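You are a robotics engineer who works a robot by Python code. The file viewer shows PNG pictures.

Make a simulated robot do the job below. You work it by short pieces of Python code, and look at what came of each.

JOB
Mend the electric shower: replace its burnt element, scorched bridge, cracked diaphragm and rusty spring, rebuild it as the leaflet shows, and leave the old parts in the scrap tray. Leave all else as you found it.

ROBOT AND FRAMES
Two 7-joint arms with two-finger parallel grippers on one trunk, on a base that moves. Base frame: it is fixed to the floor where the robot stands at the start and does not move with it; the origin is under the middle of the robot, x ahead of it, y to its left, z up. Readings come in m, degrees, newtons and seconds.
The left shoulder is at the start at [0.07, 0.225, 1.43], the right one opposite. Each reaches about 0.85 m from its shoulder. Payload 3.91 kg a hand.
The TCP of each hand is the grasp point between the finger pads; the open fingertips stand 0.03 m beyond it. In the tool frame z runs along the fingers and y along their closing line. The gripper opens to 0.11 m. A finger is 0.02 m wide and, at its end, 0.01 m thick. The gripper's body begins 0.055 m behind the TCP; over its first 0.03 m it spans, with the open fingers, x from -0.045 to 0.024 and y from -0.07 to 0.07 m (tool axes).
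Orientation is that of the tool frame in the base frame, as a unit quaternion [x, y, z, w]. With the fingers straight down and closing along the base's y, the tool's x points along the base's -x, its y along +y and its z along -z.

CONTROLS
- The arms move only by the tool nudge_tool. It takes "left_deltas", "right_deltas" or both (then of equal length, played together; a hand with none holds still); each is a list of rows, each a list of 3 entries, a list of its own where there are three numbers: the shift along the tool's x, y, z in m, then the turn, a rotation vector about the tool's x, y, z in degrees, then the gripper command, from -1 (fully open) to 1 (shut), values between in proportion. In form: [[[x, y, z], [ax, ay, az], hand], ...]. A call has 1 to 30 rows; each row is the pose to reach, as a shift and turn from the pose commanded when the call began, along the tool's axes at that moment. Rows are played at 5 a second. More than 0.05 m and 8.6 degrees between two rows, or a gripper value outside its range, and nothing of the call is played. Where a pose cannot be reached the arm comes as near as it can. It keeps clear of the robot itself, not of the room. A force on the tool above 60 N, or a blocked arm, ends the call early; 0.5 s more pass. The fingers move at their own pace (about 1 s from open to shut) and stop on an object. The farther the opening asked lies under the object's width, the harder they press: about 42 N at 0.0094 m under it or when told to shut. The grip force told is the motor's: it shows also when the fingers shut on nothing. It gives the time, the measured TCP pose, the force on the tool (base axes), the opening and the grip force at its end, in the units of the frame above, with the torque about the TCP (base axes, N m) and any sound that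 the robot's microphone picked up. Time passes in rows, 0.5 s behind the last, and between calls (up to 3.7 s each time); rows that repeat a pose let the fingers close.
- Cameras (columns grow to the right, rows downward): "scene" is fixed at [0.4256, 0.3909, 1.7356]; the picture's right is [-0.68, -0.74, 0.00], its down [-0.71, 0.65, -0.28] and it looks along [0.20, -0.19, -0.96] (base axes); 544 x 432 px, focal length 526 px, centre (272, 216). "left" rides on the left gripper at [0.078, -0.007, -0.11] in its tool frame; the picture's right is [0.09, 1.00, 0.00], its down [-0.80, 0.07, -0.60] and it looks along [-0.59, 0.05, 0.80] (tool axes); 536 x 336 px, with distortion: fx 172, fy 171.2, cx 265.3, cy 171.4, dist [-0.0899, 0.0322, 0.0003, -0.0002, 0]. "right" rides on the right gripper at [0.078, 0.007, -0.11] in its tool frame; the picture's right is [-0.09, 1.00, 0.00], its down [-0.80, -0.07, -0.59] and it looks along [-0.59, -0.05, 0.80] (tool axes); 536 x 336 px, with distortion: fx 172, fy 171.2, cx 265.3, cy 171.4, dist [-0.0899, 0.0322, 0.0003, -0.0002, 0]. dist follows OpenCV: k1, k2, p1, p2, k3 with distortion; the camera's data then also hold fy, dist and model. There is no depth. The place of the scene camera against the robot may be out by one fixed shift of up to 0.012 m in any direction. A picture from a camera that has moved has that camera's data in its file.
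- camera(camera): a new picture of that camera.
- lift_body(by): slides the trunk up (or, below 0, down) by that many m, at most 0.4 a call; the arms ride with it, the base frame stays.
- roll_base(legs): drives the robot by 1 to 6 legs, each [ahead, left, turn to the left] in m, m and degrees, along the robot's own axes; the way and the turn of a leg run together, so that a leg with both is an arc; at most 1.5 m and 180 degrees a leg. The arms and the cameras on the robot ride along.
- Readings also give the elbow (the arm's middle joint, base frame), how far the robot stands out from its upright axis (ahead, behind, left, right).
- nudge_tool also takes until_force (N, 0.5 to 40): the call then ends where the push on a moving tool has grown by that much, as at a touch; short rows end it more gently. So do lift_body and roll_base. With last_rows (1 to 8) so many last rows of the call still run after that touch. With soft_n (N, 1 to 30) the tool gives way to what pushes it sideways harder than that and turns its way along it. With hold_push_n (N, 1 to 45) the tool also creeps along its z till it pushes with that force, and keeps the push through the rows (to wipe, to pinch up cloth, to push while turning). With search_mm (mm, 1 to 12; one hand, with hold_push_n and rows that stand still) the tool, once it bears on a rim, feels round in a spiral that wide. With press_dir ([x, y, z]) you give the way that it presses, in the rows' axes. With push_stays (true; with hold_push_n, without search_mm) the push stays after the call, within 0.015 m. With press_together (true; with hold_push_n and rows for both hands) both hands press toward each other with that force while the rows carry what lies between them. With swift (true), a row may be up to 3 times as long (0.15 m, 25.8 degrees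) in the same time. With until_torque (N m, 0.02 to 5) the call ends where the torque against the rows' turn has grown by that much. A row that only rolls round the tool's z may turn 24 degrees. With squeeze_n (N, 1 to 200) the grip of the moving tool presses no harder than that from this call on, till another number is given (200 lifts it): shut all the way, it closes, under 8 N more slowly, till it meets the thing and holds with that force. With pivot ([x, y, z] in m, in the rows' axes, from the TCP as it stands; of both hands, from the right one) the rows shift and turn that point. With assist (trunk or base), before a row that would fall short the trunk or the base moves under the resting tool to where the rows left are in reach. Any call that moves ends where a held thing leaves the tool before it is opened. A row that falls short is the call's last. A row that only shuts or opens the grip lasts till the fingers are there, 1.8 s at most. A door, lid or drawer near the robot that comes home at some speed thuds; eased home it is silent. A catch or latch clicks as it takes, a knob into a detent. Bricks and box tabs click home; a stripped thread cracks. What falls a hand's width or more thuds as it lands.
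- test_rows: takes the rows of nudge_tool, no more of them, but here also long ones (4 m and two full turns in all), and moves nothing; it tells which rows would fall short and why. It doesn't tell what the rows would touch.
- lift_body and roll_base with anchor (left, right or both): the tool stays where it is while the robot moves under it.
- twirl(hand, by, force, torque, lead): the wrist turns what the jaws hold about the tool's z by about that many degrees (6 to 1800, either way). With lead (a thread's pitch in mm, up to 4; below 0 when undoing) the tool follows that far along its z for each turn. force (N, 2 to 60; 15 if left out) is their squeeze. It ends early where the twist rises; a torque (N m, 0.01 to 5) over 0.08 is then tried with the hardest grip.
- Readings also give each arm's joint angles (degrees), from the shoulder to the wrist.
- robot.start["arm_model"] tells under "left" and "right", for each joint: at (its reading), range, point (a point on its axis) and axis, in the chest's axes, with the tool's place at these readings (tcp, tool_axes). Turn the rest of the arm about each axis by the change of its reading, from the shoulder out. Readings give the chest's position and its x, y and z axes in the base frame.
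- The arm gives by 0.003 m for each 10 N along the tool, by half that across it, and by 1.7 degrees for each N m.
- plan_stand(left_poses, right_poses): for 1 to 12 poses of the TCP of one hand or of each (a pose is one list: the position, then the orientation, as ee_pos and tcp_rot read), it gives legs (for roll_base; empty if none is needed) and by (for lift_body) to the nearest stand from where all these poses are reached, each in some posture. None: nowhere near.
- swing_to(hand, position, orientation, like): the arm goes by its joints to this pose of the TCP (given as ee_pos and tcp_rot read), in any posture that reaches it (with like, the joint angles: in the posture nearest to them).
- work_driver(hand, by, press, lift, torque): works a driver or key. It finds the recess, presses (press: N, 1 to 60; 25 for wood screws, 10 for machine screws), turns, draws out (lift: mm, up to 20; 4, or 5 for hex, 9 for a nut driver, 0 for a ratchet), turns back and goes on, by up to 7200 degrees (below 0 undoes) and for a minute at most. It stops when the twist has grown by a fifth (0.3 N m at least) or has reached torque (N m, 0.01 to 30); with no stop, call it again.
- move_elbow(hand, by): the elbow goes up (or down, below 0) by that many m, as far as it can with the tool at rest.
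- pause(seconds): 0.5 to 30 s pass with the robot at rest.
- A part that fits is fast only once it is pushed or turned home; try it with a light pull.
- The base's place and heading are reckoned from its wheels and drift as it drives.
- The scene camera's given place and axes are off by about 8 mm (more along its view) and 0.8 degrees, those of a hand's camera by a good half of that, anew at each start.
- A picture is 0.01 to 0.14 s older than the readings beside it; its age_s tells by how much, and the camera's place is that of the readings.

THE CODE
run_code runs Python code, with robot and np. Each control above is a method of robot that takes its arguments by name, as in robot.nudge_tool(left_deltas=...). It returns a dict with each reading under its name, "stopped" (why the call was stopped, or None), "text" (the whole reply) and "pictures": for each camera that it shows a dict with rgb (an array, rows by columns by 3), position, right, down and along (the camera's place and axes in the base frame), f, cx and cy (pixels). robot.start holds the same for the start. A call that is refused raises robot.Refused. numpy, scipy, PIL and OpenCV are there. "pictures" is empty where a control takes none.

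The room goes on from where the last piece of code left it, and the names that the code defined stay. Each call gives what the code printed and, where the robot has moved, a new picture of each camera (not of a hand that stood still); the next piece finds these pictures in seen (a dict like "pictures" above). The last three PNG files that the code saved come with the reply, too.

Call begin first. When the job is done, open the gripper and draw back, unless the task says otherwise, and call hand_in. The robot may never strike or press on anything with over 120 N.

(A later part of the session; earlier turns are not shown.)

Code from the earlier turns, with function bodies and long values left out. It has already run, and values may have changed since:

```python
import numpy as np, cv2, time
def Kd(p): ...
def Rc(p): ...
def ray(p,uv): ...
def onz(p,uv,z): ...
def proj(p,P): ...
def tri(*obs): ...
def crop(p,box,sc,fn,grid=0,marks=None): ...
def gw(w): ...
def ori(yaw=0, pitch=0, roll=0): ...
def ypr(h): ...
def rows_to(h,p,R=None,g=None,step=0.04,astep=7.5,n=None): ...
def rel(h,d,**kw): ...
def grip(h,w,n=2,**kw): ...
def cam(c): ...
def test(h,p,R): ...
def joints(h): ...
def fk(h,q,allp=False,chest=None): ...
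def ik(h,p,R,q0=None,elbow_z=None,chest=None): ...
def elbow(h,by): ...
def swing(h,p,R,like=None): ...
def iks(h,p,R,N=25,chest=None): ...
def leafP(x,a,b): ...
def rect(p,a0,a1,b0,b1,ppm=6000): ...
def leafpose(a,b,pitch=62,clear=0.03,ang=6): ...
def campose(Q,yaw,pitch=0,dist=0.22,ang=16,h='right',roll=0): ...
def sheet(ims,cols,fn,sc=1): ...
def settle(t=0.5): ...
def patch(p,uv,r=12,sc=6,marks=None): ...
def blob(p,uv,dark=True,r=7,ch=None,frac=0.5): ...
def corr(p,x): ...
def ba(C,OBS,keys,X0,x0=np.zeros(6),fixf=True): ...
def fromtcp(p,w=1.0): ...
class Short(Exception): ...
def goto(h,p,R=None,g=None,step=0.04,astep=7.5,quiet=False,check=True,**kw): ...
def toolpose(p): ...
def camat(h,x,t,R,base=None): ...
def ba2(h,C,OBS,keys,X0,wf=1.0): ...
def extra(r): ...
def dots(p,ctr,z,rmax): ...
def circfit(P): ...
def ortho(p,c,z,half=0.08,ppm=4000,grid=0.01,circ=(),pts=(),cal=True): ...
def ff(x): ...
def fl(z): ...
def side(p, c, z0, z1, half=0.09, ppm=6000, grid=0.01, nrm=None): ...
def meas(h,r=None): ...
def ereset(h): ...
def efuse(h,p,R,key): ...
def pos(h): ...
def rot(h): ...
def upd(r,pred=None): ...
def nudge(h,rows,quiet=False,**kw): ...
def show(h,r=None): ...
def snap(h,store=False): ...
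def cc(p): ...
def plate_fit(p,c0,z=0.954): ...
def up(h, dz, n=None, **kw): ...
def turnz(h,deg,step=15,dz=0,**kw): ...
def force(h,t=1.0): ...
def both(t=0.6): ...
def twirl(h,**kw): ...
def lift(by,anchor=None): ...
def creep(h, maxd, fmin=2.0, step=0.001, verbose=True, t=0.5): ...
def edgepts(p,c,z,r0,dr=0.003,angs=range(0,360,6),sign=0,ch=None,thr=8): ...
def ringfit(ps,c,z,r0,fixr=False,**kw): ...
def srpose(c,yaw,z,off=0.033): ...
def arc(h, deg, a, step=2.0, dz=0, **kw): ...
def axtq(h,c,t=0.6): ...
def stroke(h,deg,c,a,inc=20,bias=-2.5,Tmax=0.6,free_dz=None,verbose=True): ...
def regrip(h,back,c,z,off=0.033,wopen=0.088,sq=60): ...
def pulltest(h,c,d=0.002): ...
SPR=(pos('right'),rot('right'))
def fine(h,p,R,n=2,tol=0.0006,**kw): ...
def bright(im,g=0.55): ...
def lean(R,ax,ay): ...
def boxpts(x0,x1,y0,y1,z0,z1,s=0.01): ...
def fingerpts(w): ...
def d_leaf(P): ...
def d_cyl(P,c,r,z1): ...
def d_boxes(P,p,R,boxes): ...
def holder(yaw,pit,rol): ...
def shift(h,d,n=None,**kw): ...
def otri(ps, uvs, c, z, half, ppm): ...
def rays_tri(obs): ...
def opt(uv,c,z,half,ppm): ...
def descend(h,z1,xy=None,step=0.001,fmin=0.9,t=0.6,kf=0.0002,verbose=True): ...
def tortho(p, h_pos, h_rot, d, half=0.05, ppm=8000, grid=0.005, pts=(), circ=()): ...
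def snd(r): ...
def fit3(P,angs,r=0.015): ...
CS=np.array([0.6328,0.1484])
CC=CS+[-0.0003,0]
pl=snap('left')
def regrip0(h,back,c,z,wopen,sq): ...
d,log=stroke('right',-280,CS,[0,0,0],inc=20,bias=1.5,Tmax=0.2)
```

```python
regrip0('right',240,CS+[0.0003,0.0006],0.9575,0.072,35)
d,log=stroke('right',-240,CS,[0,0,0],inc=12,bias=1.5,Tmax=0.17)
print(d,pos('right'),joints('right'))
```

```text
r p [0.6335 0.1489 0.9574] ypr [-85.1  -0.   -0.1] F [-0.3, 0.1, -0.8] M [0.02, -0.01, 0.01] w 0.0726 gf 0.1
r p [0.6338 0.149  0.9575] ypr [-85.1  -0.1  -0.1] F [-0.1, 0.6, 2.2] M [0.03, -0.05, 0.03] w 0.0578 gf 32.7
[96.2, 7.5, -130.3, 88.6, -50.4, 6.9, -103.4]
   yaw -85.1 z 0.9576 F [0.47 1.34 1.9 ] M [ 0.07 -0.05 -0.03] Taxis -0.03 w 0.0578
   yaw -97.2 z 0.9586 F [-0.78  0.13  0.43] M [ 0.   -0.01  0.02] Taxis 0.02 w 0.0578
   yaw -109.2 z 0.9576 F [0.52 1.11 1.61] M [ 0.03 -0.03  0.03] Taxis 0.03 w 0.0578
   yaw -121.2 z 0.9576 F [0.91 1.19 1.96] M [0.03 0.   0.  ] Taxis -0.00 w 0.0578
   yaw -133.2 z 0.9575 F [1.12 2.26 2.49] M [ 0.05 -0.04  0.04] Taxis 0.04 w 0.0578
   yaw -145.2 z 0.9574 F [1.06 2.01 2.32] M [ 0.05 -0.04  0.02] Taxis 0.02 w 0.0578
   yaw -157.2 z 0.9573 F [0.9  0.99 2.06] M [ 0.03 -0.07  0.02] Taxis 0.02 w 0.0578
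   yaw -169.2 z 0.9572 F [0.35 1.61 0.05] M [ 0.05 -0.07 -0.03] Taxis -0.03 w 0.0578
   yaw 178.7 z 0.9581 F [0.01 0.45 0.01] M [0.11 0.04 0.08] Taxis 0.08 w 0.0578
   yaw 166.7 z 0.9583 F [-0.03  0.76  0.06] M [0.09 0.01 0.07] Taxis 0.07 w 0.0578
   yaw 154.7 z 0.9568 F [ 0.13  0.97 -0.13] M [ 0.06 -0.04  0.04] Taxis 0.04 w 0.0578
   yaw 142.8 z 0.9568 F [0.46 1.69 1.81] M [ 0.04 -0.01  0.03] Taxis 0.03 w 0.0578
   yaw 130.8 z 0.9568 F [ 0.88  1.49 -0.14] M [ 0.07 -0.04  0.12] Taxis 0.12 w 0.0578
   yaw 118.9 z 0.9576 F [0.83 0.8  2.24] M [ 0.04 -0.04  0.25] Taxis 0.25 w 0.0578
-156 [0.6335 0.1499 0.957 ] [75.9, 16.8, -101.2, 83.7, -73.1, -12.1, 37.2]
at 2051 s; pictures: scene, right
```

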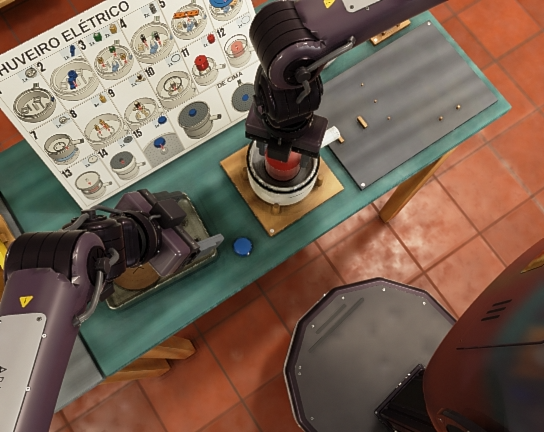

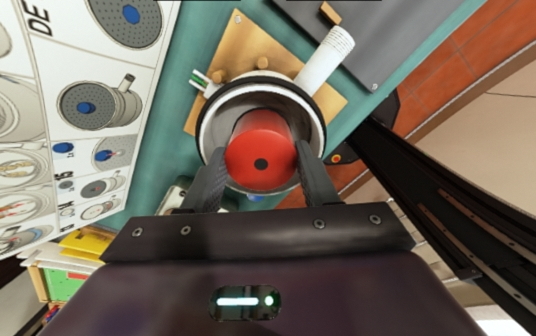

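```python
for i in range(12):
    r=turnz('right',-3,quiet=True); s=snd(r)
    Ts=[axtq('right',CS,0.5)[0] for k in range(2)]
    if np.mean(Ts)>0.38 or s: print(s); break
```

```text
yaw 116.0 z 0.9576 F [-1.25 -0.56  2.27] M [ 0.05 -0.02  0.32] Taxis 0.32 w 0.0578
   yaw 116.0 z 0.9576 F [-1.97 -0.68  2.14] M [ 0.07 -0.02  0.23] Taxis 0.23 w 0.0578
   yaw 113.2 z 0.9576 F [0.04 0.66 1.94] M [ 0.02 -0.02  0.39] Taxis 0.39 w 0.0578
   yaw 113.2 z 0.9576 F [0.11 0.96 2.13] M [ 0.05 -0.03  0.28] Taxis 0.28 w 0.0578
   yaw 110.3 z 0.9576 F [0.48 1.75 0.25] M [ 0.04 -0.05  0.34] Taxis 0.34 w 0.0578
   yaw 110.3 z 0.9576 F [0.09 1.83 0.15] M [ 0.05 -0.03  0.28] Taxis 0.28 w 0.0578
   yaw 107.3 z 0.9576 F [-1.52  2.6   1.32] M [ 0.09 -0.03  0.42] Taxis 0.42 w 0.0578
   yaw 107.3 z 0.9576 F [-0.69  2.78  1.9 ] M [0.08 0.02 0.38] Taxis 0.38 w 0.0578
[]
at 2057 s; pictures: scene, right
```

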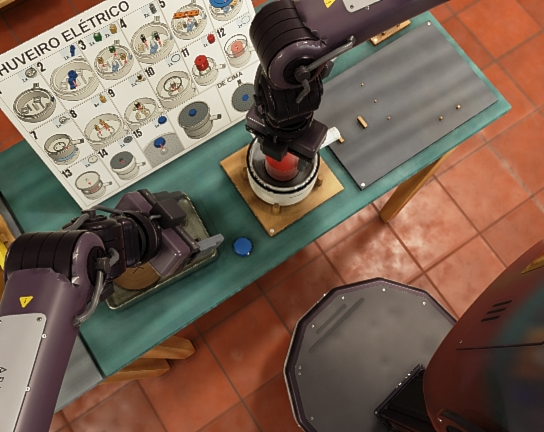

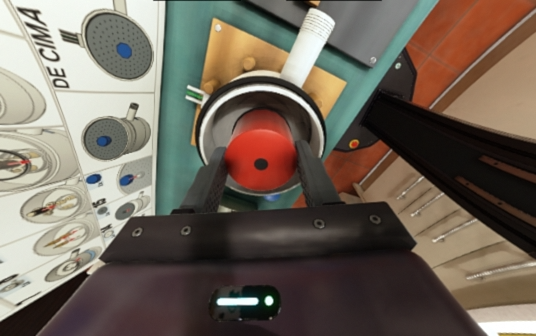

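```python
turnz('right',0.7,quiet=True)
grip('right',0.074,n=3); ereset('right')
up('right',0.035,quiet=True)
V6=[]
for yaw in (82,172,262):
    goto('right',[0.6328,0.1484,0.992],ori(yaw),g=gw(0.1),quiet=True); settle(0.8); V6.append(snap('right'))
pl=snap('left')
sheet([ortho(p,CS,0.9225,half=0.075,ppm=4000) for p in V6],3,'a.png')
c=ringfit(V6,CS,0.9225,0.0557,dr=0.0025,sign=-1); print(c)
for z in (0.940,0.943,0.946): print(z); ringfit(V6,CS,z,0.006,dr=0.003)
sheet([bright(side(pl,CS,0.82,0.97,half=0.08,ppm=6000,grid=0.005),0.8)],1,'b.png')
```

```text
r p [0.6337 0.1482 0.9565] ypr [107.9  -0.   -0.2] F [0.5, -0.2, 0.2] M [-0.02, 0.01, 0.0] w 0.0742 gf 0.0
   ring [0.6334 0.1505 0.0556] 60 inl 59
   ring [0.6324 0.1506 0.0557] 60 inl 46
   ring [0.6323 0.1508 0.0557] 58 inl 56
[0.6327 0.1506 0.0557]
0.94
   ring [0.6338 0.1516 0.0057] 44 inl 44
   ring [0.6311 0.1511 0.0058] 53 inl 50
   ring [0.6315 0.1499 0.0061] 59 inl 59
0.943
   ring [0.6335 0.1507 0.0057] 60 inl 60
   ring [0.6324 0.1509 0.0057] 60 inl 60
   ring [0.632  0.1512 0.0061] 54 inl 52
0.946
   ring [0.6331 0.1492 0.0055] 60 inl 60
   ring [0.6338 0.1505 0.0056] 60 inl 60
   ring [0.6326 0.1519 0.0055] 32 inl 26
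at 2071 s; pictures: scene, right, a.png, b.png
```

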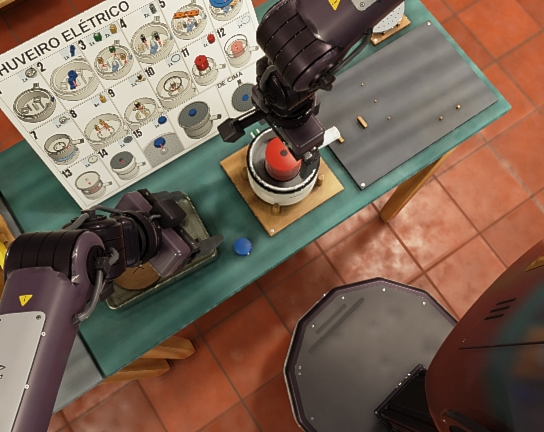

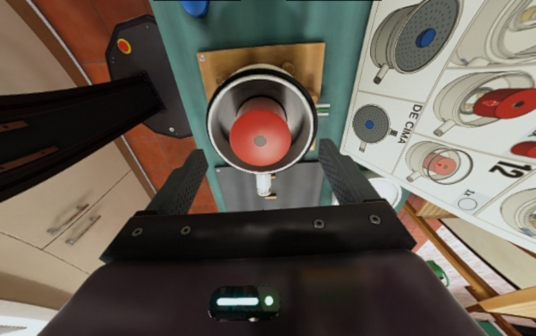

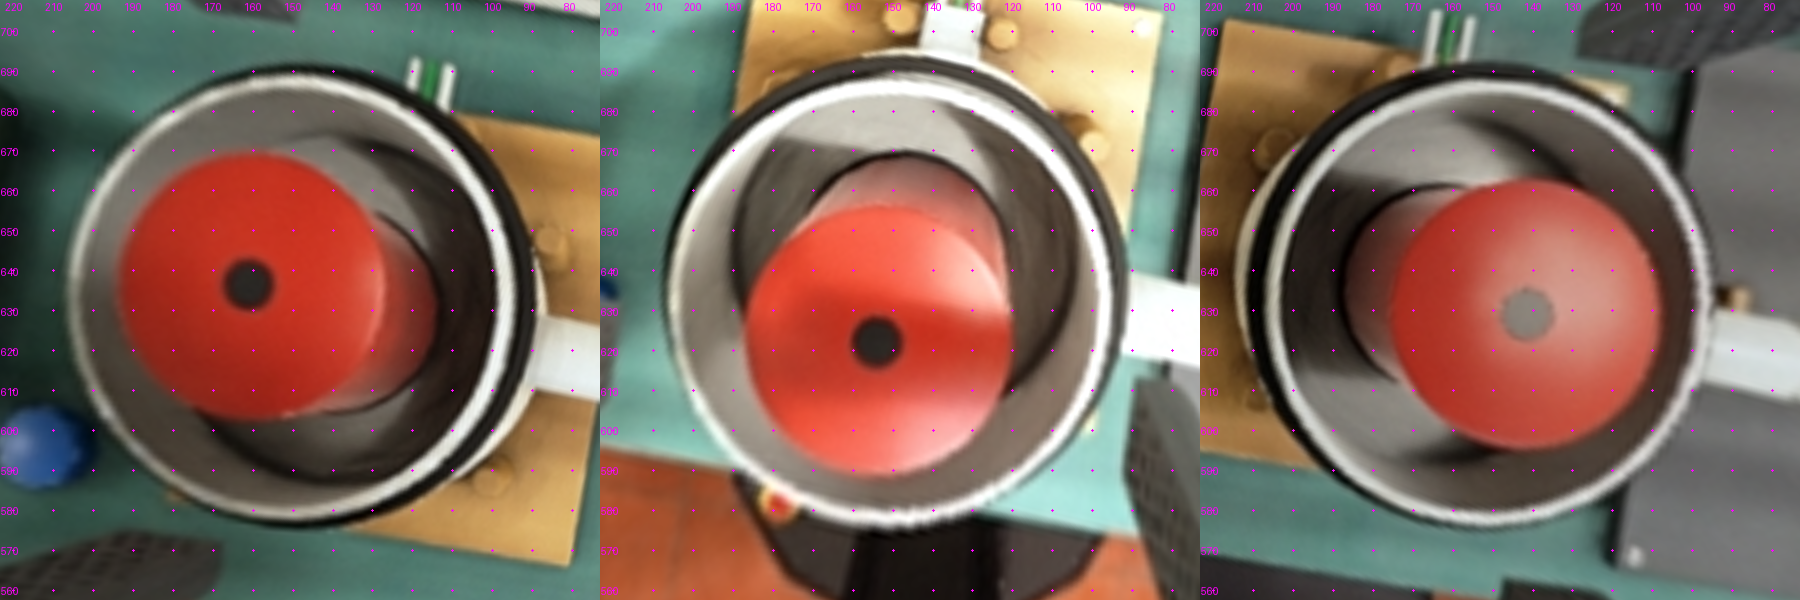

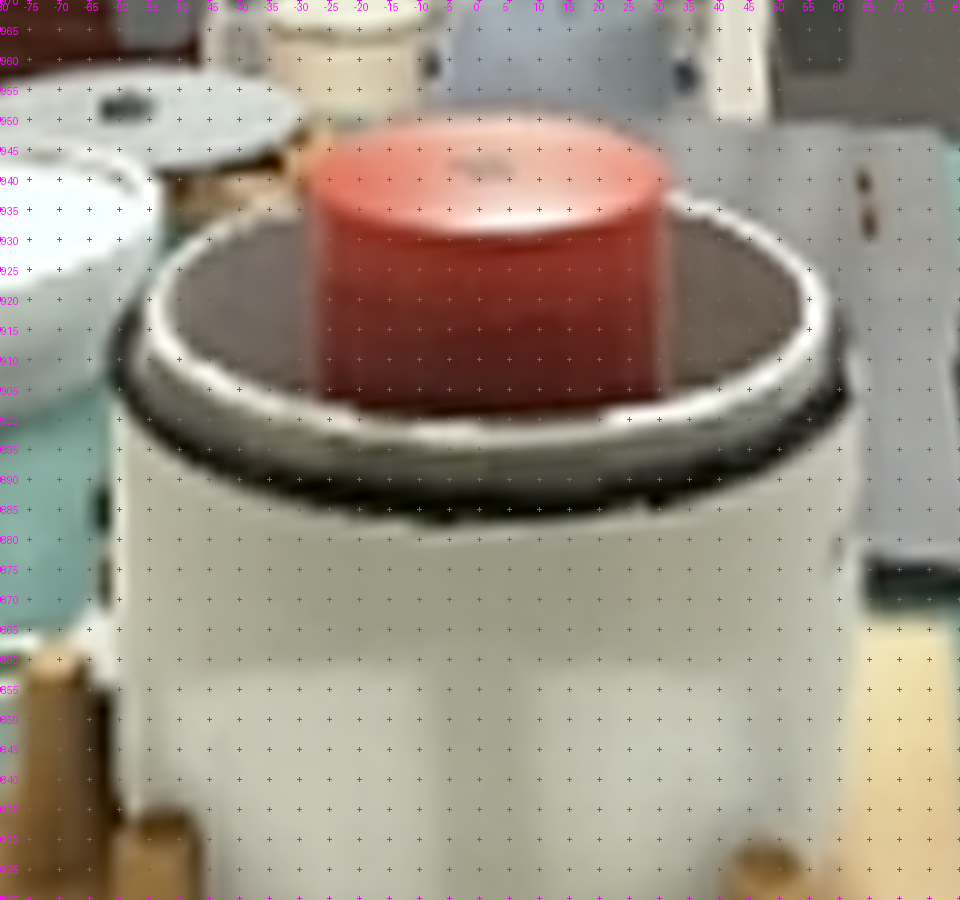

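```python
CS=np.array([0.6328,0.1506])
print(SPR)
goto('right',[0.66,0.03,0.995],ori(171),quiet=True)
goto('right',[0.72,-0.07,0.975],ori(100),quiet=True)
lift(-0.06,'both')
cs_=np.array([0.801,-0.077]); SPV=[]
for yaw,P in [(81,[0.7686,-0.0721,0.94]),(30,[0.775,-0.085,0.94]),(125,[0.765,-0.085,0.94])]:
    try:
        goto('right',P,ori(yaw),g=gw(0.088),quiet=True); settle(0.8); SPV.append(snap('right')); print(joints('right'))
    except Exception as e: print(e)
sheet([ortho(p,cs_,0.8555,half=0.085,ppm=3500,circ=[(*cs_,0.0698)]) for p in SPV],3,'a.png')
c=ringfit(SPV,cs_,0.8555,0.0698,dr=0.003,sign=-1); print(c)
```

```text
(array([ 0.7686, -0.0722,  0.8824]), Rotation.from_matrix(array([[-0.1557, -0.9878,  0.0007],
                            [-0.9878,  0.1557, -0.0002],
                            [ 0.0001, -0.0008, -1.    ]])))
l p [0.6348 0.3416 1.0003] ypr [-89.8  34.9  -0.2] F [-0.2, -0.7, -0.1] M [-0.01, -0.02, -0.02] w 0.0805 gf 0.1
r p [ 0.7225 -0.0693  0.9744] ypr [99.8  0.3 -0. ] F [0.2, 0.3, -0.5] M [0.0, 0.01, 0.0] w 0.1001 gf 0.1
[-0.823, 0.117]
[85.5, 31.1, -108.6, 61.1, -69.7, 6.0, 40.5]
[80.1, 30.9, -97.3, 53.8, -74.9, 0.5, 83.3]
[91.2, 31.1, -118.8, 63.5, -64.6, 13.0, 0.1]
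   ring [ 0.8    -0.0786  0.0699] 56 inl 54
   ring [ 0.8004 -0.0793  0.0701] 53 inl 42
   ring [ 0.8001 -0.0783  0.0698] 56 inl 56
[ 0.8002 -0.0787  0.07  ]
at 2087 s; pictures: scene, right, a.png
```

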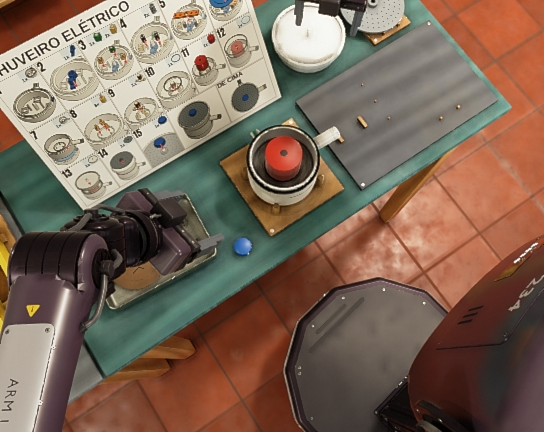

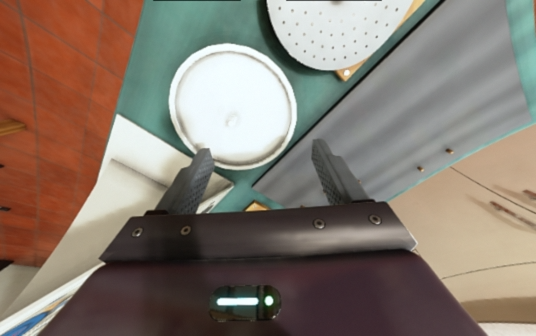

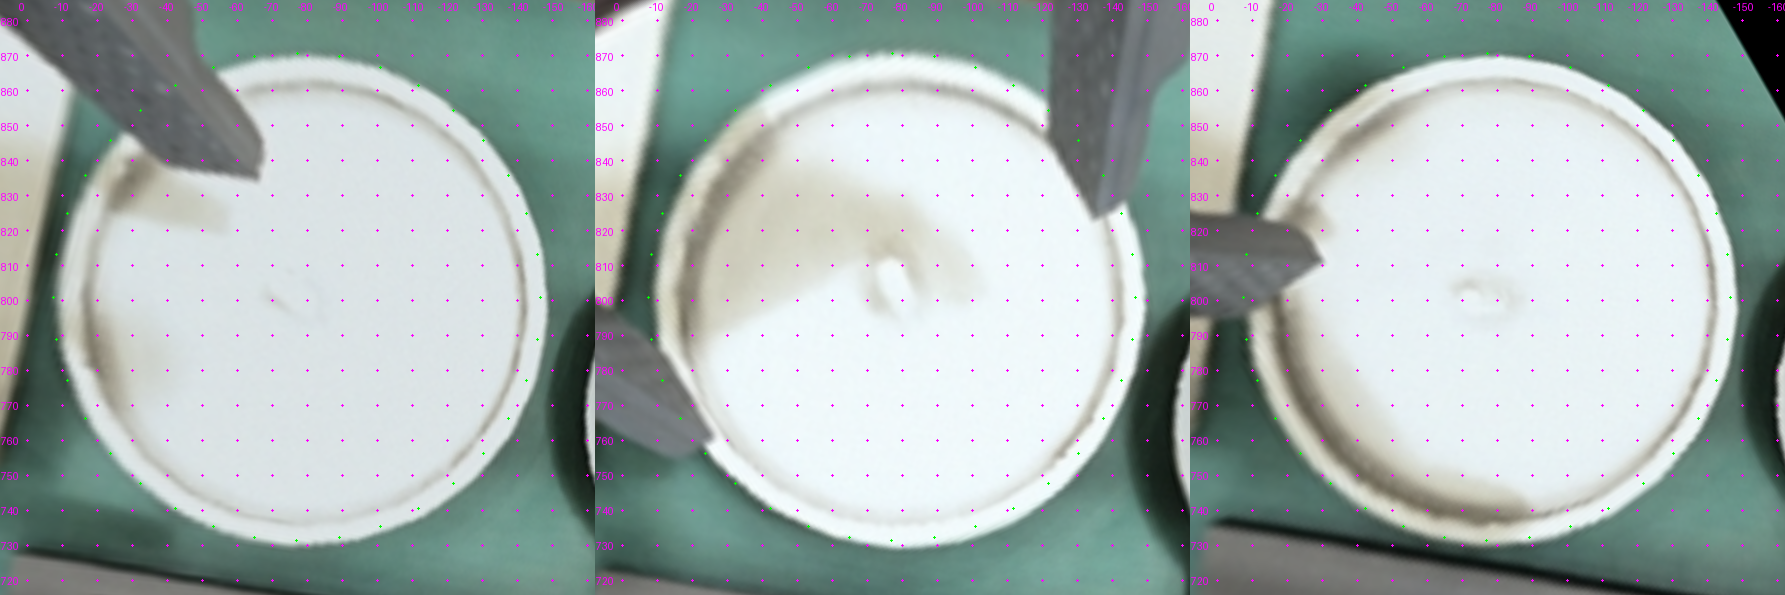

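```python
cs2=np.array([0.8004,-0.0783])
P,R=srpose(cs2,81,0.8824); print(P)
goto('right',P+[0,0,0.04],R,g=gw(0.088),quiet=True)
fine('right',P+[0,0,0.008],R,tol=0.0004)
print(descend('right',0.8795,xy=P[:2],step=0.001,fmin=1.0))
up('right',0.0012,quiet=True); print(pos('right'))
grip('right',0.0,n=5,squeeze_n=60); force('right'); SG=pos('right').copy()
up('right',0.005,quiet=True); force('right')
up('right',0.01,quiet=True); force('right')
p=snap('right'); P=pos('right'); R=rot('right'); d_=SG[2]-0.8555
sheet([tortho(p,P+R.apply([0,-0.033,0]),R,d_,half=0.085,ppm=5000,grid=0.01,circ=[(0,0,0.0698)])],1,'a.png')
```

```text
[ 0.7678 -0.0731  0.8824]
r p [ 0.7679 -0.0729  0.8905] ypr [81.  0. -0.] F [-0.4, 0.1, 0.4] M [0.03, -0.03, 0.01] w 0.088 gf 0.1
   [ 0.7679 -0.0729  0.8899] [-0.29  0.41 -0.13] [-0.01, -0.04, 0.01]
   [ 0.7678 -0.0727  0.8889] [ 0.17  0.22 -0.36] [0.01, -0.02, 0.0]
   [ 0.7677 -0.0732  0.888 ] [-0.2   0.01 -0.06] [0.0, -0.02, 0.03]
   [ 0.7677 -0.0745  0.8893] [ 0.09  0.08 -0.05] [0.02, 0.0, 0.01]
   [ 0.7673 -0.0719  0.8869] [-0.18 -0.17  0.15] [-0.01, -0.01, 0.0]
   [ 0.7669 -0.0732  0.8861] [0.15 0.27 0.09] [0.03, 0.01, 0.01]
   [ 0.7668 -0.0733  0.885 ] [ 0.43 -0.14  0.15] [-0.01, -0.01, -0.01]
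   [ 0.7671 -0.0735  0.8837] [-0.35  0.16 -0.03] [-0.01, 0.03, 0.04]
   [ 0.7674 -0.0735  0.8827] [ 0.06 -0.06 -0.01] [-0.03, -0.03, 0.0]
   [ 0.7676 -0.0735  0.8818] [-0.42 -0.29  1.73] [-0.02, -0.07, -0.04]
   check [-0.26 -0.51  1.95]
True
[ 0.7677 -0.0734  0.8829]
r p [ 0.7678 -0.0734  0.8827] ypr [80.9  0.  -0.2] F [-0.1, 0.4, -0.4] M [0.03, -0.05, 0.04] w 0.0725 gf 42.2
   mean F [0.21, 0.21, 0.0] M [0.03, -0.03, 0.0]
   mean F [0.01, 0.13, -1.11] M [-0.03, 0.02, -0.02]
   mean F [0.09, -0.02, -1.1] M [0.01, 0.0, 0.0]
at 2113 s; pictures: scene, right, a.png
```

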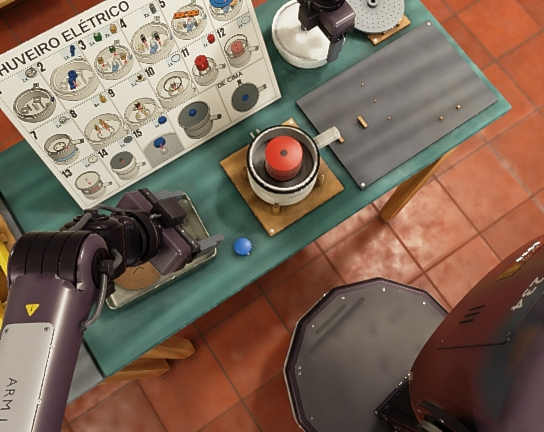

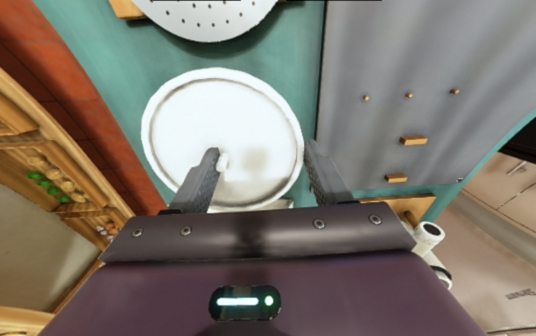

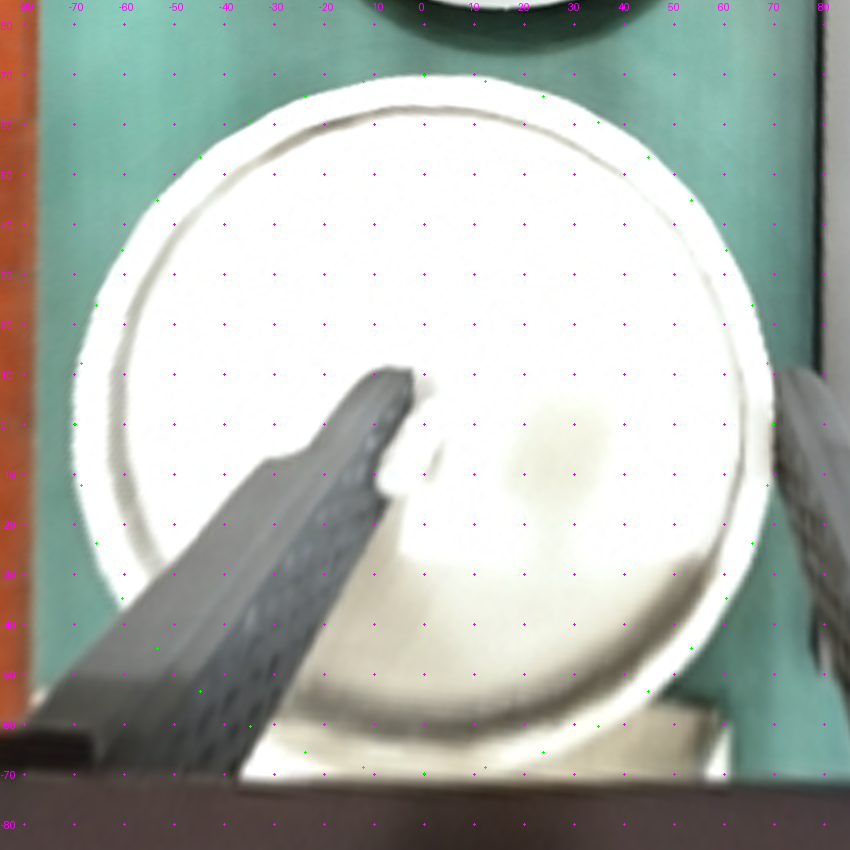

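```python
up('right',0.05,quiet=True)
goto('right',[0.68,-0.07,0.975],ori(81),step=0.025,quiet=True)
lift(0.08,'both')
goto('right',[0.64,-0.02,1.025],ori(120),step=0.025,quiet=True)
P,R=srpose(CS,171,1.025); goto('right',P,R,step=0.025,quiet=True)
arc('right',140,[0,-0.033,0],step=5,quiet=True)
P,R=srpose(CS,311,1.012); fine('right',P,R,tol=0.0004); print(joints('right')); force('right')
pl=snap('left'); p=snap('right')
sheet([bright(side(pl,CS,0.88,1.0,half=0.085,ppm=6000,grid=0.005),0.9)],1,'b.png')
P=pos('right'); R=rot('right'); c=ringfit([p],CS,P[2]-d_,0.0698,dr=0.003,sign=-1); print(c, P+R.apply([0,-0.033,0]))
```

```text
l p [0.6366 0.3405 0.9992] ypr [-89.8  34.9  -0.2] F [0.6, -0.7, 1.1] M [-0.01, -0.01, 0.0] w 0.0805 gf 0.0
r p [ 0.6773 -0.071   0.9743] ypr [80.9  0.1  0.1] F [-0.3, -0.2, -0.8] M [0.0, 0.05, -0.02] w 0.0725 gf 41.9
[-0.903, 0.037]
r p [0.6578 0.1722 1.0124] ypr [-49.    0.1  -0.1] F [-0.2, -1.2, -1.9] M [0.03, -0.01, 0.01] w 0.0722 gf 41.3
[99.7, 2.0, -131.0, 83.6, -50.6, 13.6, -138.2]
   mean F [0.04, -0.08, -0.63] M [0.01, -0.02, 0.02]
   ring [0.6331 0.1494 0.0704] 40 inl 33
[0.6331 0.1494 0.0704] [0.6326 0.1504 1.0126]
at 2131 s; pictures: scene, right, b.png
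```

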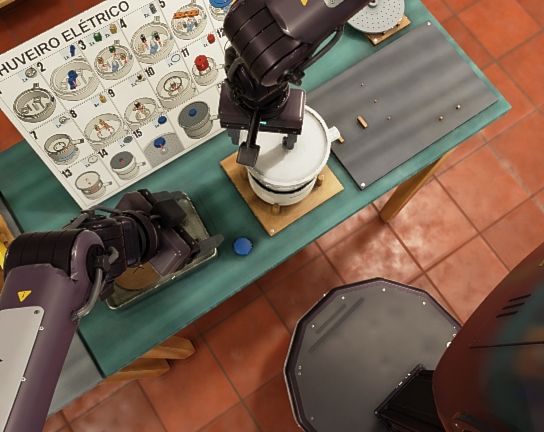

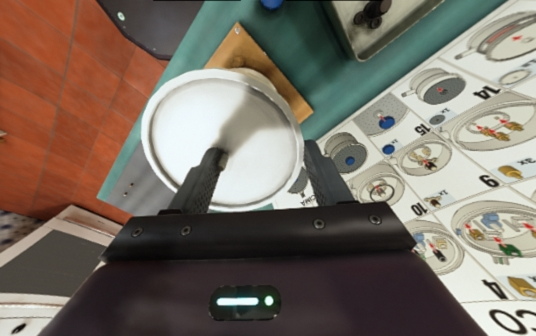

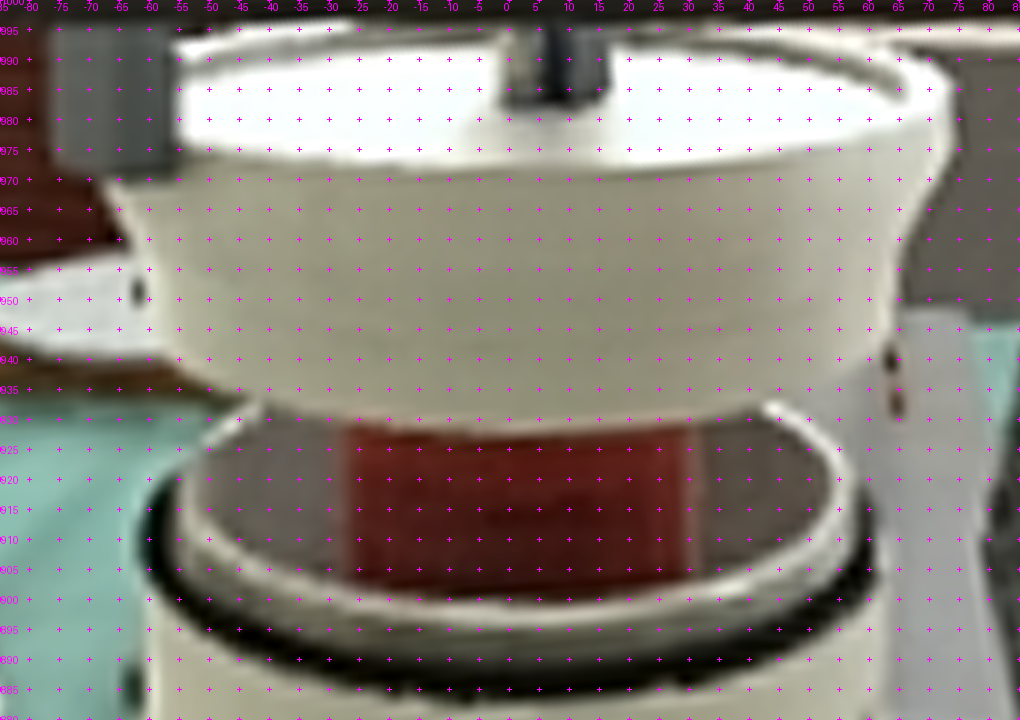

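```python
CSP=CS+[0.0008,0.0003]
P,R=srpose(CSP,311,0.993); fine('right',P,R,tol=0.0003,n=3); force('right')
pl=snap('left'); p=snap('right')
sheet([bright(side(pl,CS,0.86,0.98,half=0.085,ppm=7000,grid=0.005),1.0)],1,'b.png')
P=pos('right'); R=rot('right'); c=ringfit([p],CS,P[2]-d_,0.0698,dr=0.003,sign=-1); print(c, P+R.apply([0,-0.033,0]))
sheet([tortho(p,P+R.apply([0,-0.033,0]),R,d_,half=0.085,ppm=5000,grid=0.01,circ=[(0,0,0.0698)])],1,'a.png')
```

```text
r p [0.6587 0.1726 0.9931] ypr [-49.  -0.   0.] F [0.4, -0.6, -1.1] M [0.03, 0.0, 0.0] w 0.0722 gf 41.9
   mean F [0.02, -0.2, -0.89] M [0.02, -0.02, 0.0]
   ring [0.6344 0.1504 0.0703] 43 inl 34
[0.6344 0.1504 0.0703] [0.634  0.151  0.9928]
at 2136 s; pictures: scene, right, b.png, a.png
```

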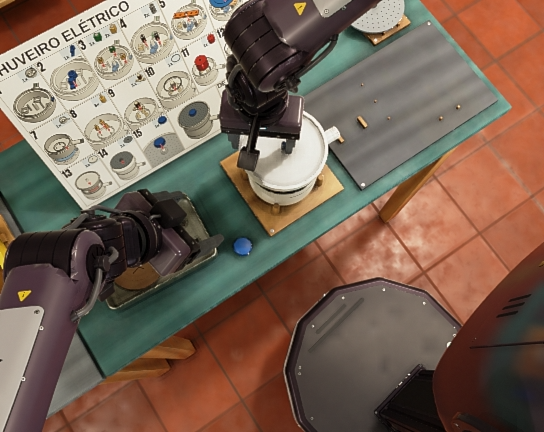

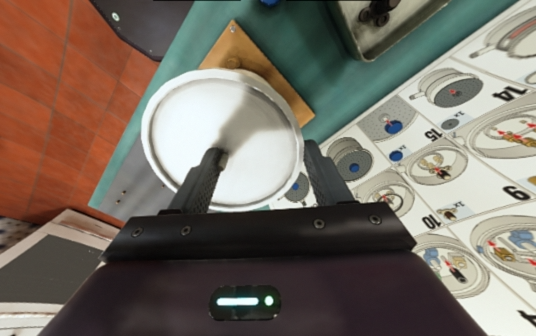

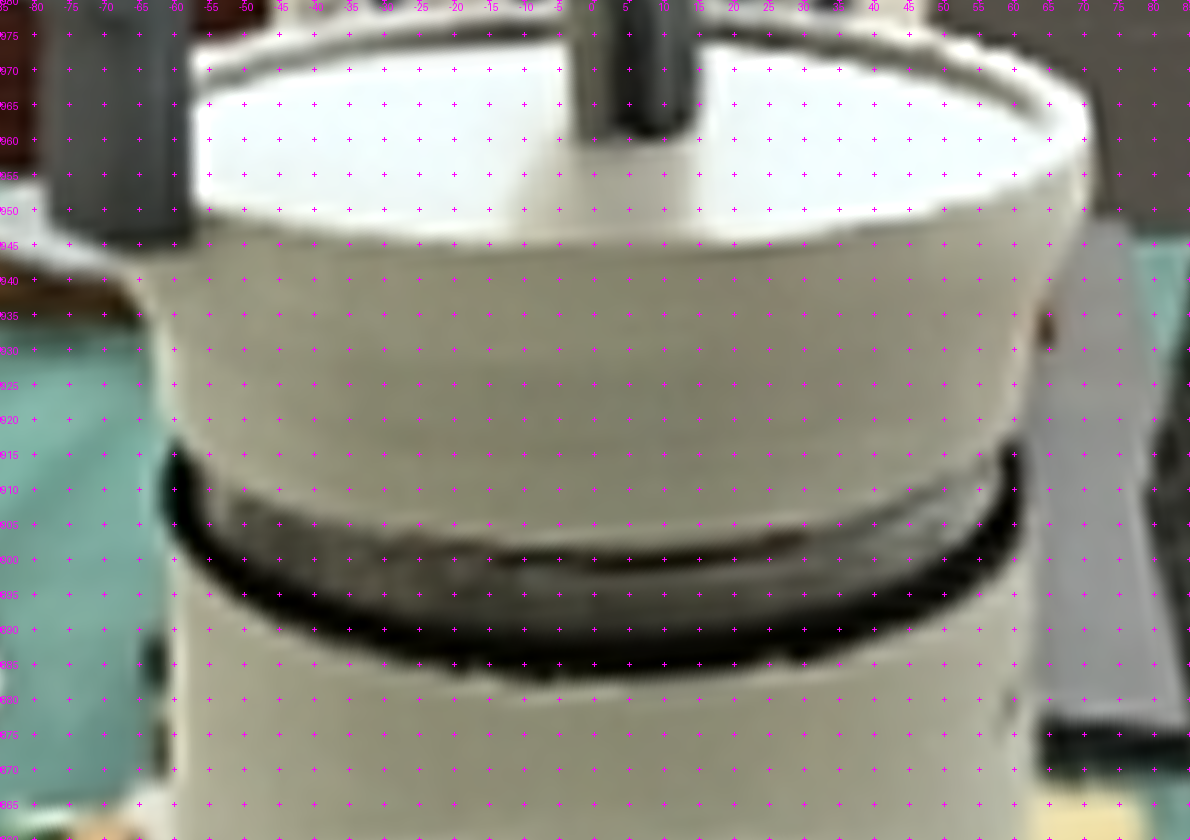

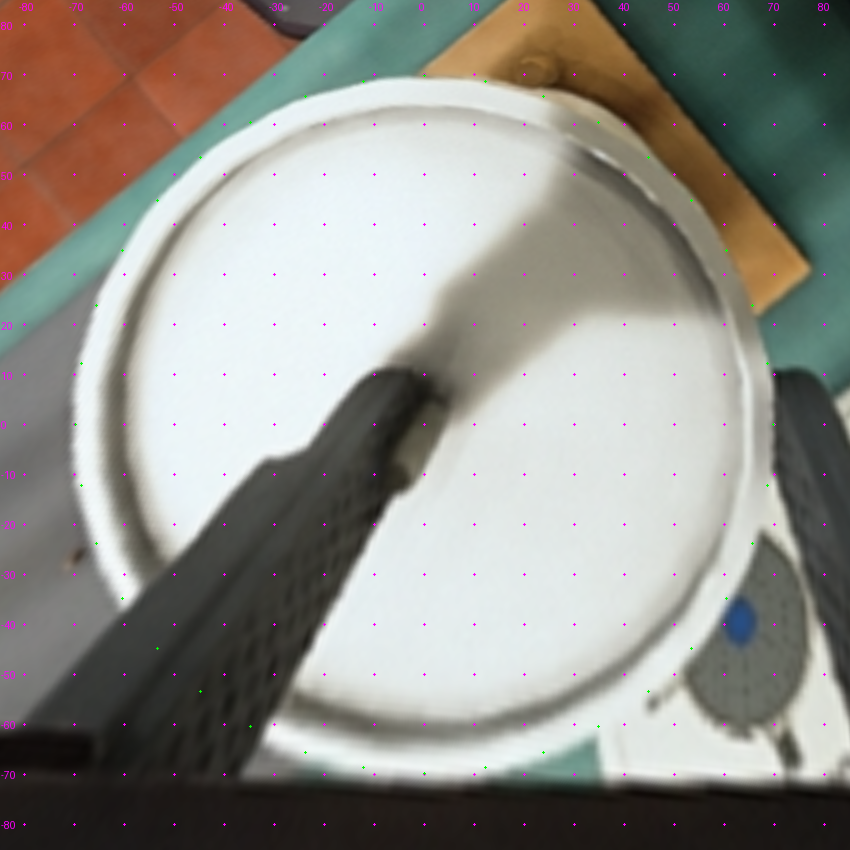

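```python
CSP=CS+[0.0003,0.0003]
P,R=srpose(CSP,311,0.99)
print(descend('right',0.979,xy=P[:2],step=0.001,fmin=1.0))
pl=snap('left')
sheet([bright(side(pl,CS,0.86,0.98,half=0.085,ppm=7000,grid=0.005),1.0)],1,'b.png')
```

```text
[0.6587 0.1724 0.9917] [-0.08 -0.37 -0.89] [0.03, -0.04, -0.01]
   [0.6585 0.1724 0.9906] [-0.2   0.11 -0.84] [0.02, -0.02, -0.03]
   [0.6585 0.1729 0.9895] [-0.11  0.33 -0.55] [0.03, 0.01, -0.04]
   [0.6584 0.1728 0.9883] [ 0.28  0.26 -0.51] [0.03, -0.01, 0.02]
   [0.6584 0.1727 0.9873] [ 0.3   0.19 -0.71] [0.0, -0.01, 0.01]
   [0.6581 0.1727 0.9865] [-0.34 -0.32 -0.94] [0.02, -0.03, -0.02]
   [0.658  0.1728 0.9854] [ 0.42  0.1  -0.86] [-0.02, -0.05, -0.01]
   [0.6579 0.1726 0.9845] [0.58 0.45 2.33] [0.05, 0.03, 0.0]
   check [0.27 1.   2.47]
True
at 2147 s; pictures: scene, right, b.png
```

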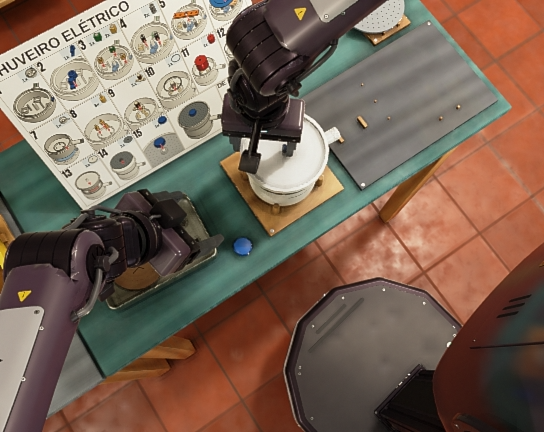

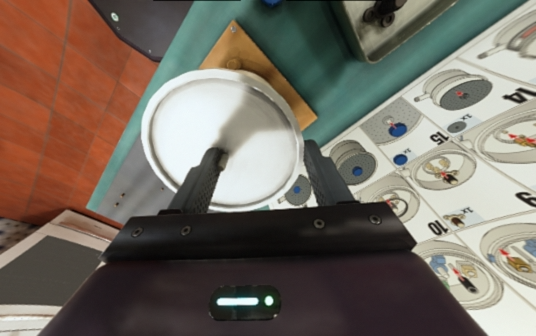

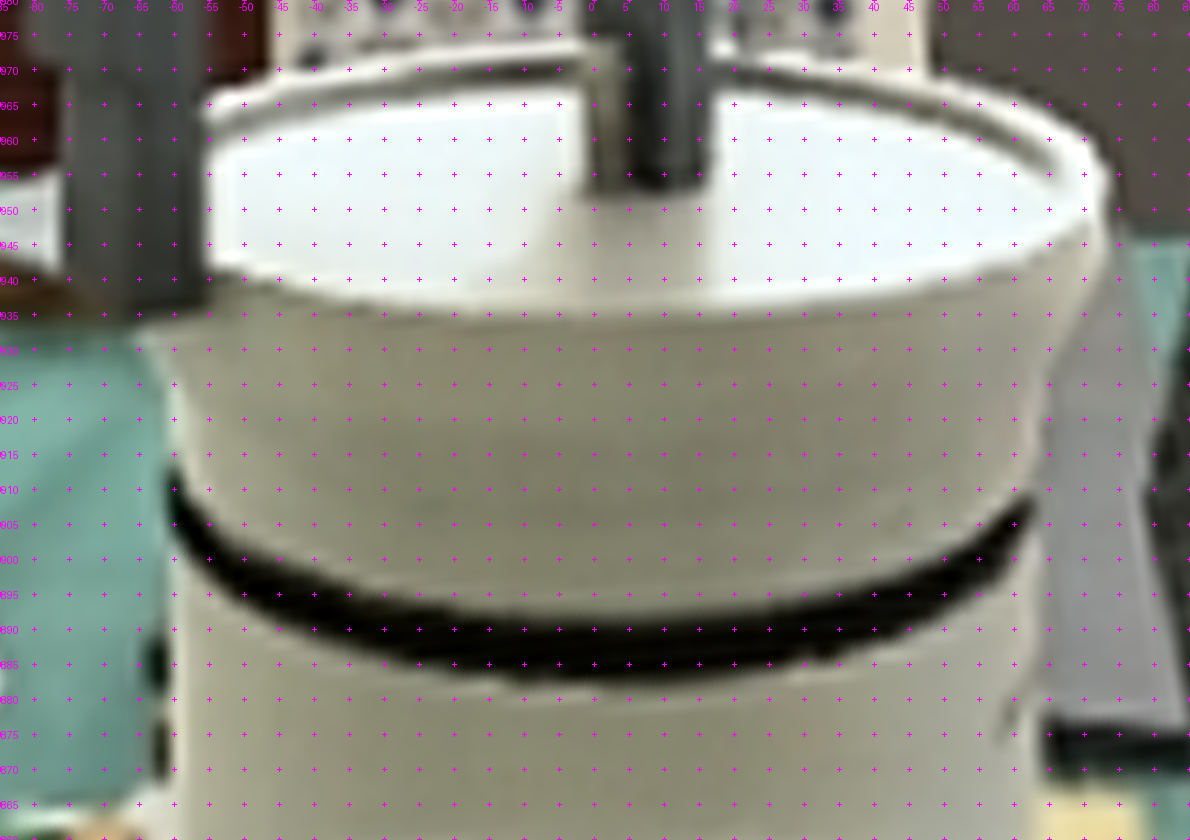

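```python
A=[0,-0.033,0]
def cnow(h='right'): return (pos(h)+rot(h).apply(A))
d,log=stroke('right',-270,CS,A,inc=18,bias=2.5,Tmax=0.45)
print(d,cnow(),joints('right'))
for i in range(4):
    up('right',0.001,quiet=True); T,F=axtq('right',CS); print(cnow())
    if F[2]<-3.0: break
nup=i+1
```

```text
yaw -49.0 z 0.9856 F [0.72 0.73 2.39] M [0.07 0.01 0.02] Taxis 0.02 w 0.0722
   yaw -66.9 z 0.9844 F [-1.13  1.68  2.41] M [0.04 0.05 0.01] Taxis 0.08 w 0.0722
   yaw -84.9 z 0.9839 F [-1.94  1.21  2.31] M [0.13 0.12 0.04] Taxis 0.08 w 0.0722
   yaw -102.9 z 0.9852 F [-1.3   2.12  1.41] M [0.12 0.09 0.04] Taxis 0.10 w 0.0722
   yaw -120.9 z 0.9834 F [-0.16 -0.04  4.29] M [0.02 0.01 0.07] Taxis 0.07 w 0.0722
   yaw -139.0 z 0.9843 F [-1.56  0.88  2.86] M [0.08 0.06 0.1 ] Taxis 0.08 w 0.0722
   yaw -157.0 z 0.9839 F [-0.88  0.58 -0.96] M [0.04 0.   0.07] Taxis 0.05 w 0.0722
   yaw -175.0 z 0.9836 F [-2.33 -0.81  2.35] M [-0.02  0.04  0.15] Taxis 0.07 w 0.0722
   yaw 167.1 z 0.9834 F [-1.74  0.48  3.72] M [0.03 0.01 0.16] Taxis 0.10 w 0.0722
   yaw 149.0 z 0.9840 F [ 1.07 -0.01  2.11] M [ 0.03 -0.09  0.03] Taxis 0.06 w 0.0722
   yaw 131.1 z 0.9838 F [-1.11  0.85 -1.58] M [0.02 0.06 0.11] Taxis 0.07 w 0.0722
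   yaw 113.1 z 0.9829 F [-1.46  0.37  4.2 ] M [ 0.03 -0.03  0.16] Taxis 0.13 w 0.0722
   yaw 95.1 z 0.9839 F [0.12 0.28 4.11] M [0.   0.   0.11] Taxis 0.10 w 0.0722
   yaw 77.1 z 0.9836 F [1.93 0.41 1.93] M [ 0.04 -0.15  0.07] Taxis 0.04 w 0.0722
   yaw 59.1 z 0.9836 F [ 0.44  1.4  -1.29] M [ 0.07 -0.04  0.13] Taxis 0.08 w 0.0722
   yaw 41.2 z 0.9824 F [0.07 1.07 4.9 ] M [0.   0.02 0.15] Taxis 0.12 w 0.0722
-270 [0.6325 0.1515 0.9826] [74.8, 13.1, -101.7, 84.5, -73.4, -13.4, 119.7]
   yaw 41.2 z 0.9825 F [0.52 1.7  1.57] M [0.05 0.   0.08] Taxis 0.03 w 0.0722
[0.6325 0.1514 0.9833]
   yaw 41.2 z 0.9827 F [ 0.6   1.07 -3.76] M [0.1  0.01 0.1 ] Taxis 0.06 w 0.0722
[0.6325 0.1512 0.9837]
at 2179 s; pictures: scene, right
```

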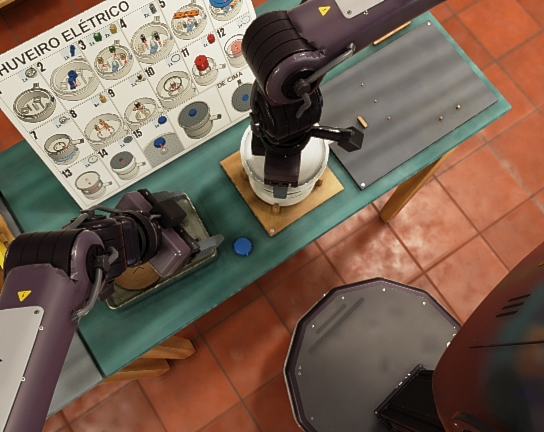

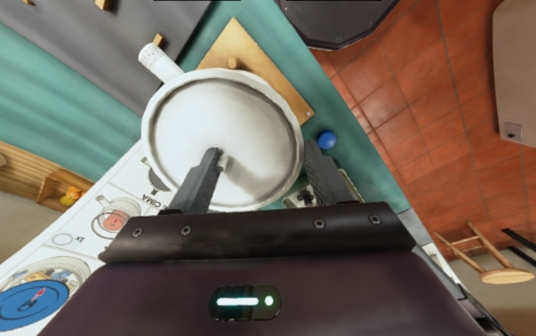

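```python
up('right',-0.0008,quiet=True)
c=cnow()[:2]; print(c)
regrip('right',270,c,0.9832)
d,log=stroke('right',-270,c,A,inc=18,bias=1.5,Tmax=0.35)
print(d,cnow(),joints('right'))
```

```text
[0.6325 0.1511]
r p [0.6576 0.1729 0.9851] ypr [-49.2   0.    0.1] F [-0.5, 0.3, -0.2] M [0.04, 0.04, -0.01] w 0.0885 gf 0.0
r p [0.6575 0.1728 0.9831] ypr [-49.2  -0.    0. ] F [0.1, 0.1, -0.2] M [0.03, -0.01, 0.0] w 0.0885 gf 0.0
r p [0.6576 0.1728 0.9831] ypr [-49.2  -0.   -0. ] F [-1.0, -0.9, 2.4] M [-0.03, 0.05, 0.0] w 0.0722 gf 41.9
[94.8, 1.7, -130.4, 79.7, -50.9, 11.3, -140.6]
   yaw -49.2 z 0.9830 F [-1.48 -1.4   2.17] M [-0.01  0.02  0.  ] Taxis -0.00 w 0.0722
   yaw -67.1 z 0.9823 F [ 0.93 -1.97  0.27] M [-0.03 -0.14  0.1 ] Taxis 0.03 w 0.0722
   yaw -85.2 z 0.9841 F [-0.64 -2.25 -0.14] M [-0.1  -0.1   0.11] Taxis 0.04 w 0.0722
   yaw -103.1 z 0.9829 F [ 0.65 -2.42  2.05] M [-0.11 -0.24  0.09] Taxis 0.02 w 0.0722
   yaw -121.1 z 0.9834 F [-1.75 -0.91  2.08] M [0.   0.01 0.14] Taxis 0.09 w 0.0722
   yaw -139.0 z 0.9826 F [-1.16  0.16  4.42] M [-0.02 -0.05  0.15] Taxis 0.13 w 0.0722
   yaw -157.1 z 0.9825 F [ 1.28 -3.24 -0.37] M [-0.24 -0.27  0.1 ] Taxis 0.10 w 0.0722
   yaw -175.0 z 0.9832 F [ 1.14 -0.35 -0.21] M [-0.2  -0.16  0.04] Taxis 0.08 w 0.0722
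   yaw 167.0 z 0.9841 F [-0.43 -0.25  2.43] M [-0.21  0.    0.06] Taxis 0.05 w 0.0722
   yaw 148.9 z 0.9835 F [-0.94 -0.15 -0.01] M [-0.18  0.09  0.08] Taxis 0.06 w 0.0722
   yaw 130.9 z 0.9820 F [-2.34 -1.48 -0.08] M [-0.18  0.14  0.12] Taxis 0.11 w 0.0722
   yaw 113.0 z 0.9831 F [-1.86 -0.34  0.08] M [-0.18  0.17  0.09] Taxis 0.08 w 0.0722
   yaw 95.0 z 0.9825 F [-1.56  0.12 -0.15] M [-0.15  0.18  0.08] Taxis 0.07 w 0.0722
   yaw 76.9 z 0.9822 F [-2.05 -2.19  0.43] M [-0.18  0.16  0.  ] Taxis 0.08 w 0.0722
   yaw 58.9 z 0.9823 F [-2.11  1.06  2.05] M [-0.08  0.14  0.09] Taxis 0.10 w 0.0722
   yaw 41.0 z 0.9817 F [-1.5  -0.81  2.05] M [ 0.06 -0.03  0.04] Taxis 0.09 w 0.0722
-270 [0.6327 0.151  0.9815] [72.6, 14.3, -99.0, 84.4, -74.1, -15.2, 118.1]
at 2223 s; pictures: scene
```

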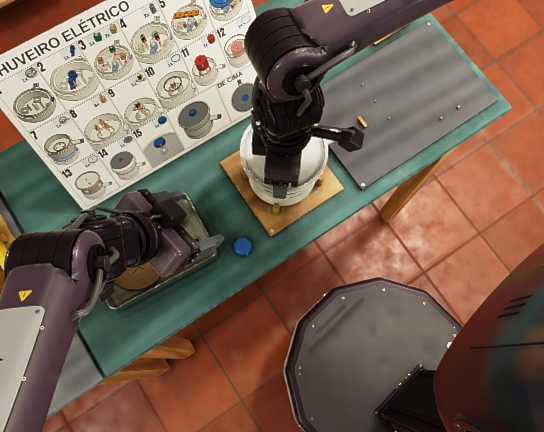

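```python
c=cnow()[:2]; print(c)
regrip('right',260,c,0.9816)
d,log=stroke('right',-255,c,A,inc=12,bias=1.5,Tmax=0.45)
print(d,cnow(),joints('right'))
```

```text
[0.6327 0.151 ]
r p [0.6607 0.1681 0.984 ] ypr [-59.2   0.1  -0. ] F [-0.1, -1.1, -0.1] M [-0.02, 0.02, -0.03] w 0.0879 gf 0.1
r p [0.661 0.168 0.982] ypr [-59.2   0.   -0. ] F [0.4, -0.1, -0.5] M [0.0, -0.03, 0.03] w 0.0879 gf 0.0
r p [0.6611 0.1678 0.982 ] ypr [-59.1   0.   -0. ] F [-0.3, 0.6, 0.9] M [0.07, -0.05, -0.03] w 0.0726 gf 41.5
[94.4, 2.7, -130.4, 79.7, -50.6, 10.8, -131.6]
   yaw -59.1 z 0.9822 F [-0.01  0.14 -0.01] M [ 0.05 -0.05  0.01] Taxis 0.01 w 0.0726
   yaw -71.2 z 0.9831 F [2.2  1.35 1.97] M [0.   0.02 0.07] Taxis 0.09 w 0.0726
   yaw -83.1 z 0.9815 F [1.49 1.41 1.95] M [ 0.03 -0.02  0.06] Taxis 0.10 w 0.0726
   yaw -95.2 z 0.9820 F [2.3  1.21 2.74] M [ 0.05 -0.03  0.01] Taxis 0.06 w 0.0726
   yaw -107.2 z 0.9822 F [1.64 0.62 1.79] M [0.04 0.04 0.08] Taxis 0.11 w 0.0726
   yaw -119.2 z 0.9813 F [ 2.01 -1.05  2.91] M [ 0.06 -0.04  0.06] Taxis 0.06 w 0.0726
   yaw -131.2 z 0.9814 F [ 1.99  0.69 -0.1 ] M [ 0.01 -0.09 -0.03] Taxis 0.03 w 0.0726
   yaw -143.2 z 0.9808 F [-0.27  1.38  0.06] M [ 0.07 -0.02  0.03] Taxis 0.05 w 0.0727
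   yaw -155.1 z 0.9825 F [ 1.53 -0.5   0.15] M [ 0.05 -0.05  0.02] Taxis 0.06 w 0.0727
   yaw -167.1 z 0.9827 F [ 1.1  -2.44  2.18] M [-0.01  0.03  0.09] Taxis 0.11 w 0.0727
   yaw -179.1 z 0.9823 F [ 1.39 -2.87  1.97] M [ 0.04 -0.06  0.03] Taxis 0.08 w 0.0727
   yaw 168.9 z 0.9820 F [ 0.79 -1.15  0.11] M [0.01 0.02 0.05] Taxis 0.08 w 0.0727
   yaw 156.9 z 0.9827 F [ 1.26 -3.27  1.81] M [-0.18 -0.13  0.  ] Taxis 0.08 w 0.0727
   yaw 145.0 z 0.9813 F [ 0.18 -2.26  1.65] M [ 0.05 -0.04  0.13] Taxis 0.18 w 0.0727
   yaw 133.2 z 0.9797 F [ 2.48 -2.68  0.11] M [ 0.01 -0.05  0.42] Taxis 0.54 w 0.0727
-168 [0.633  0.1502 0.9806] [75.6, 21.6, -102.7, 91.1, -72.3, -14.2, 25.5]
at 2260 s; pictures: scene, right
```

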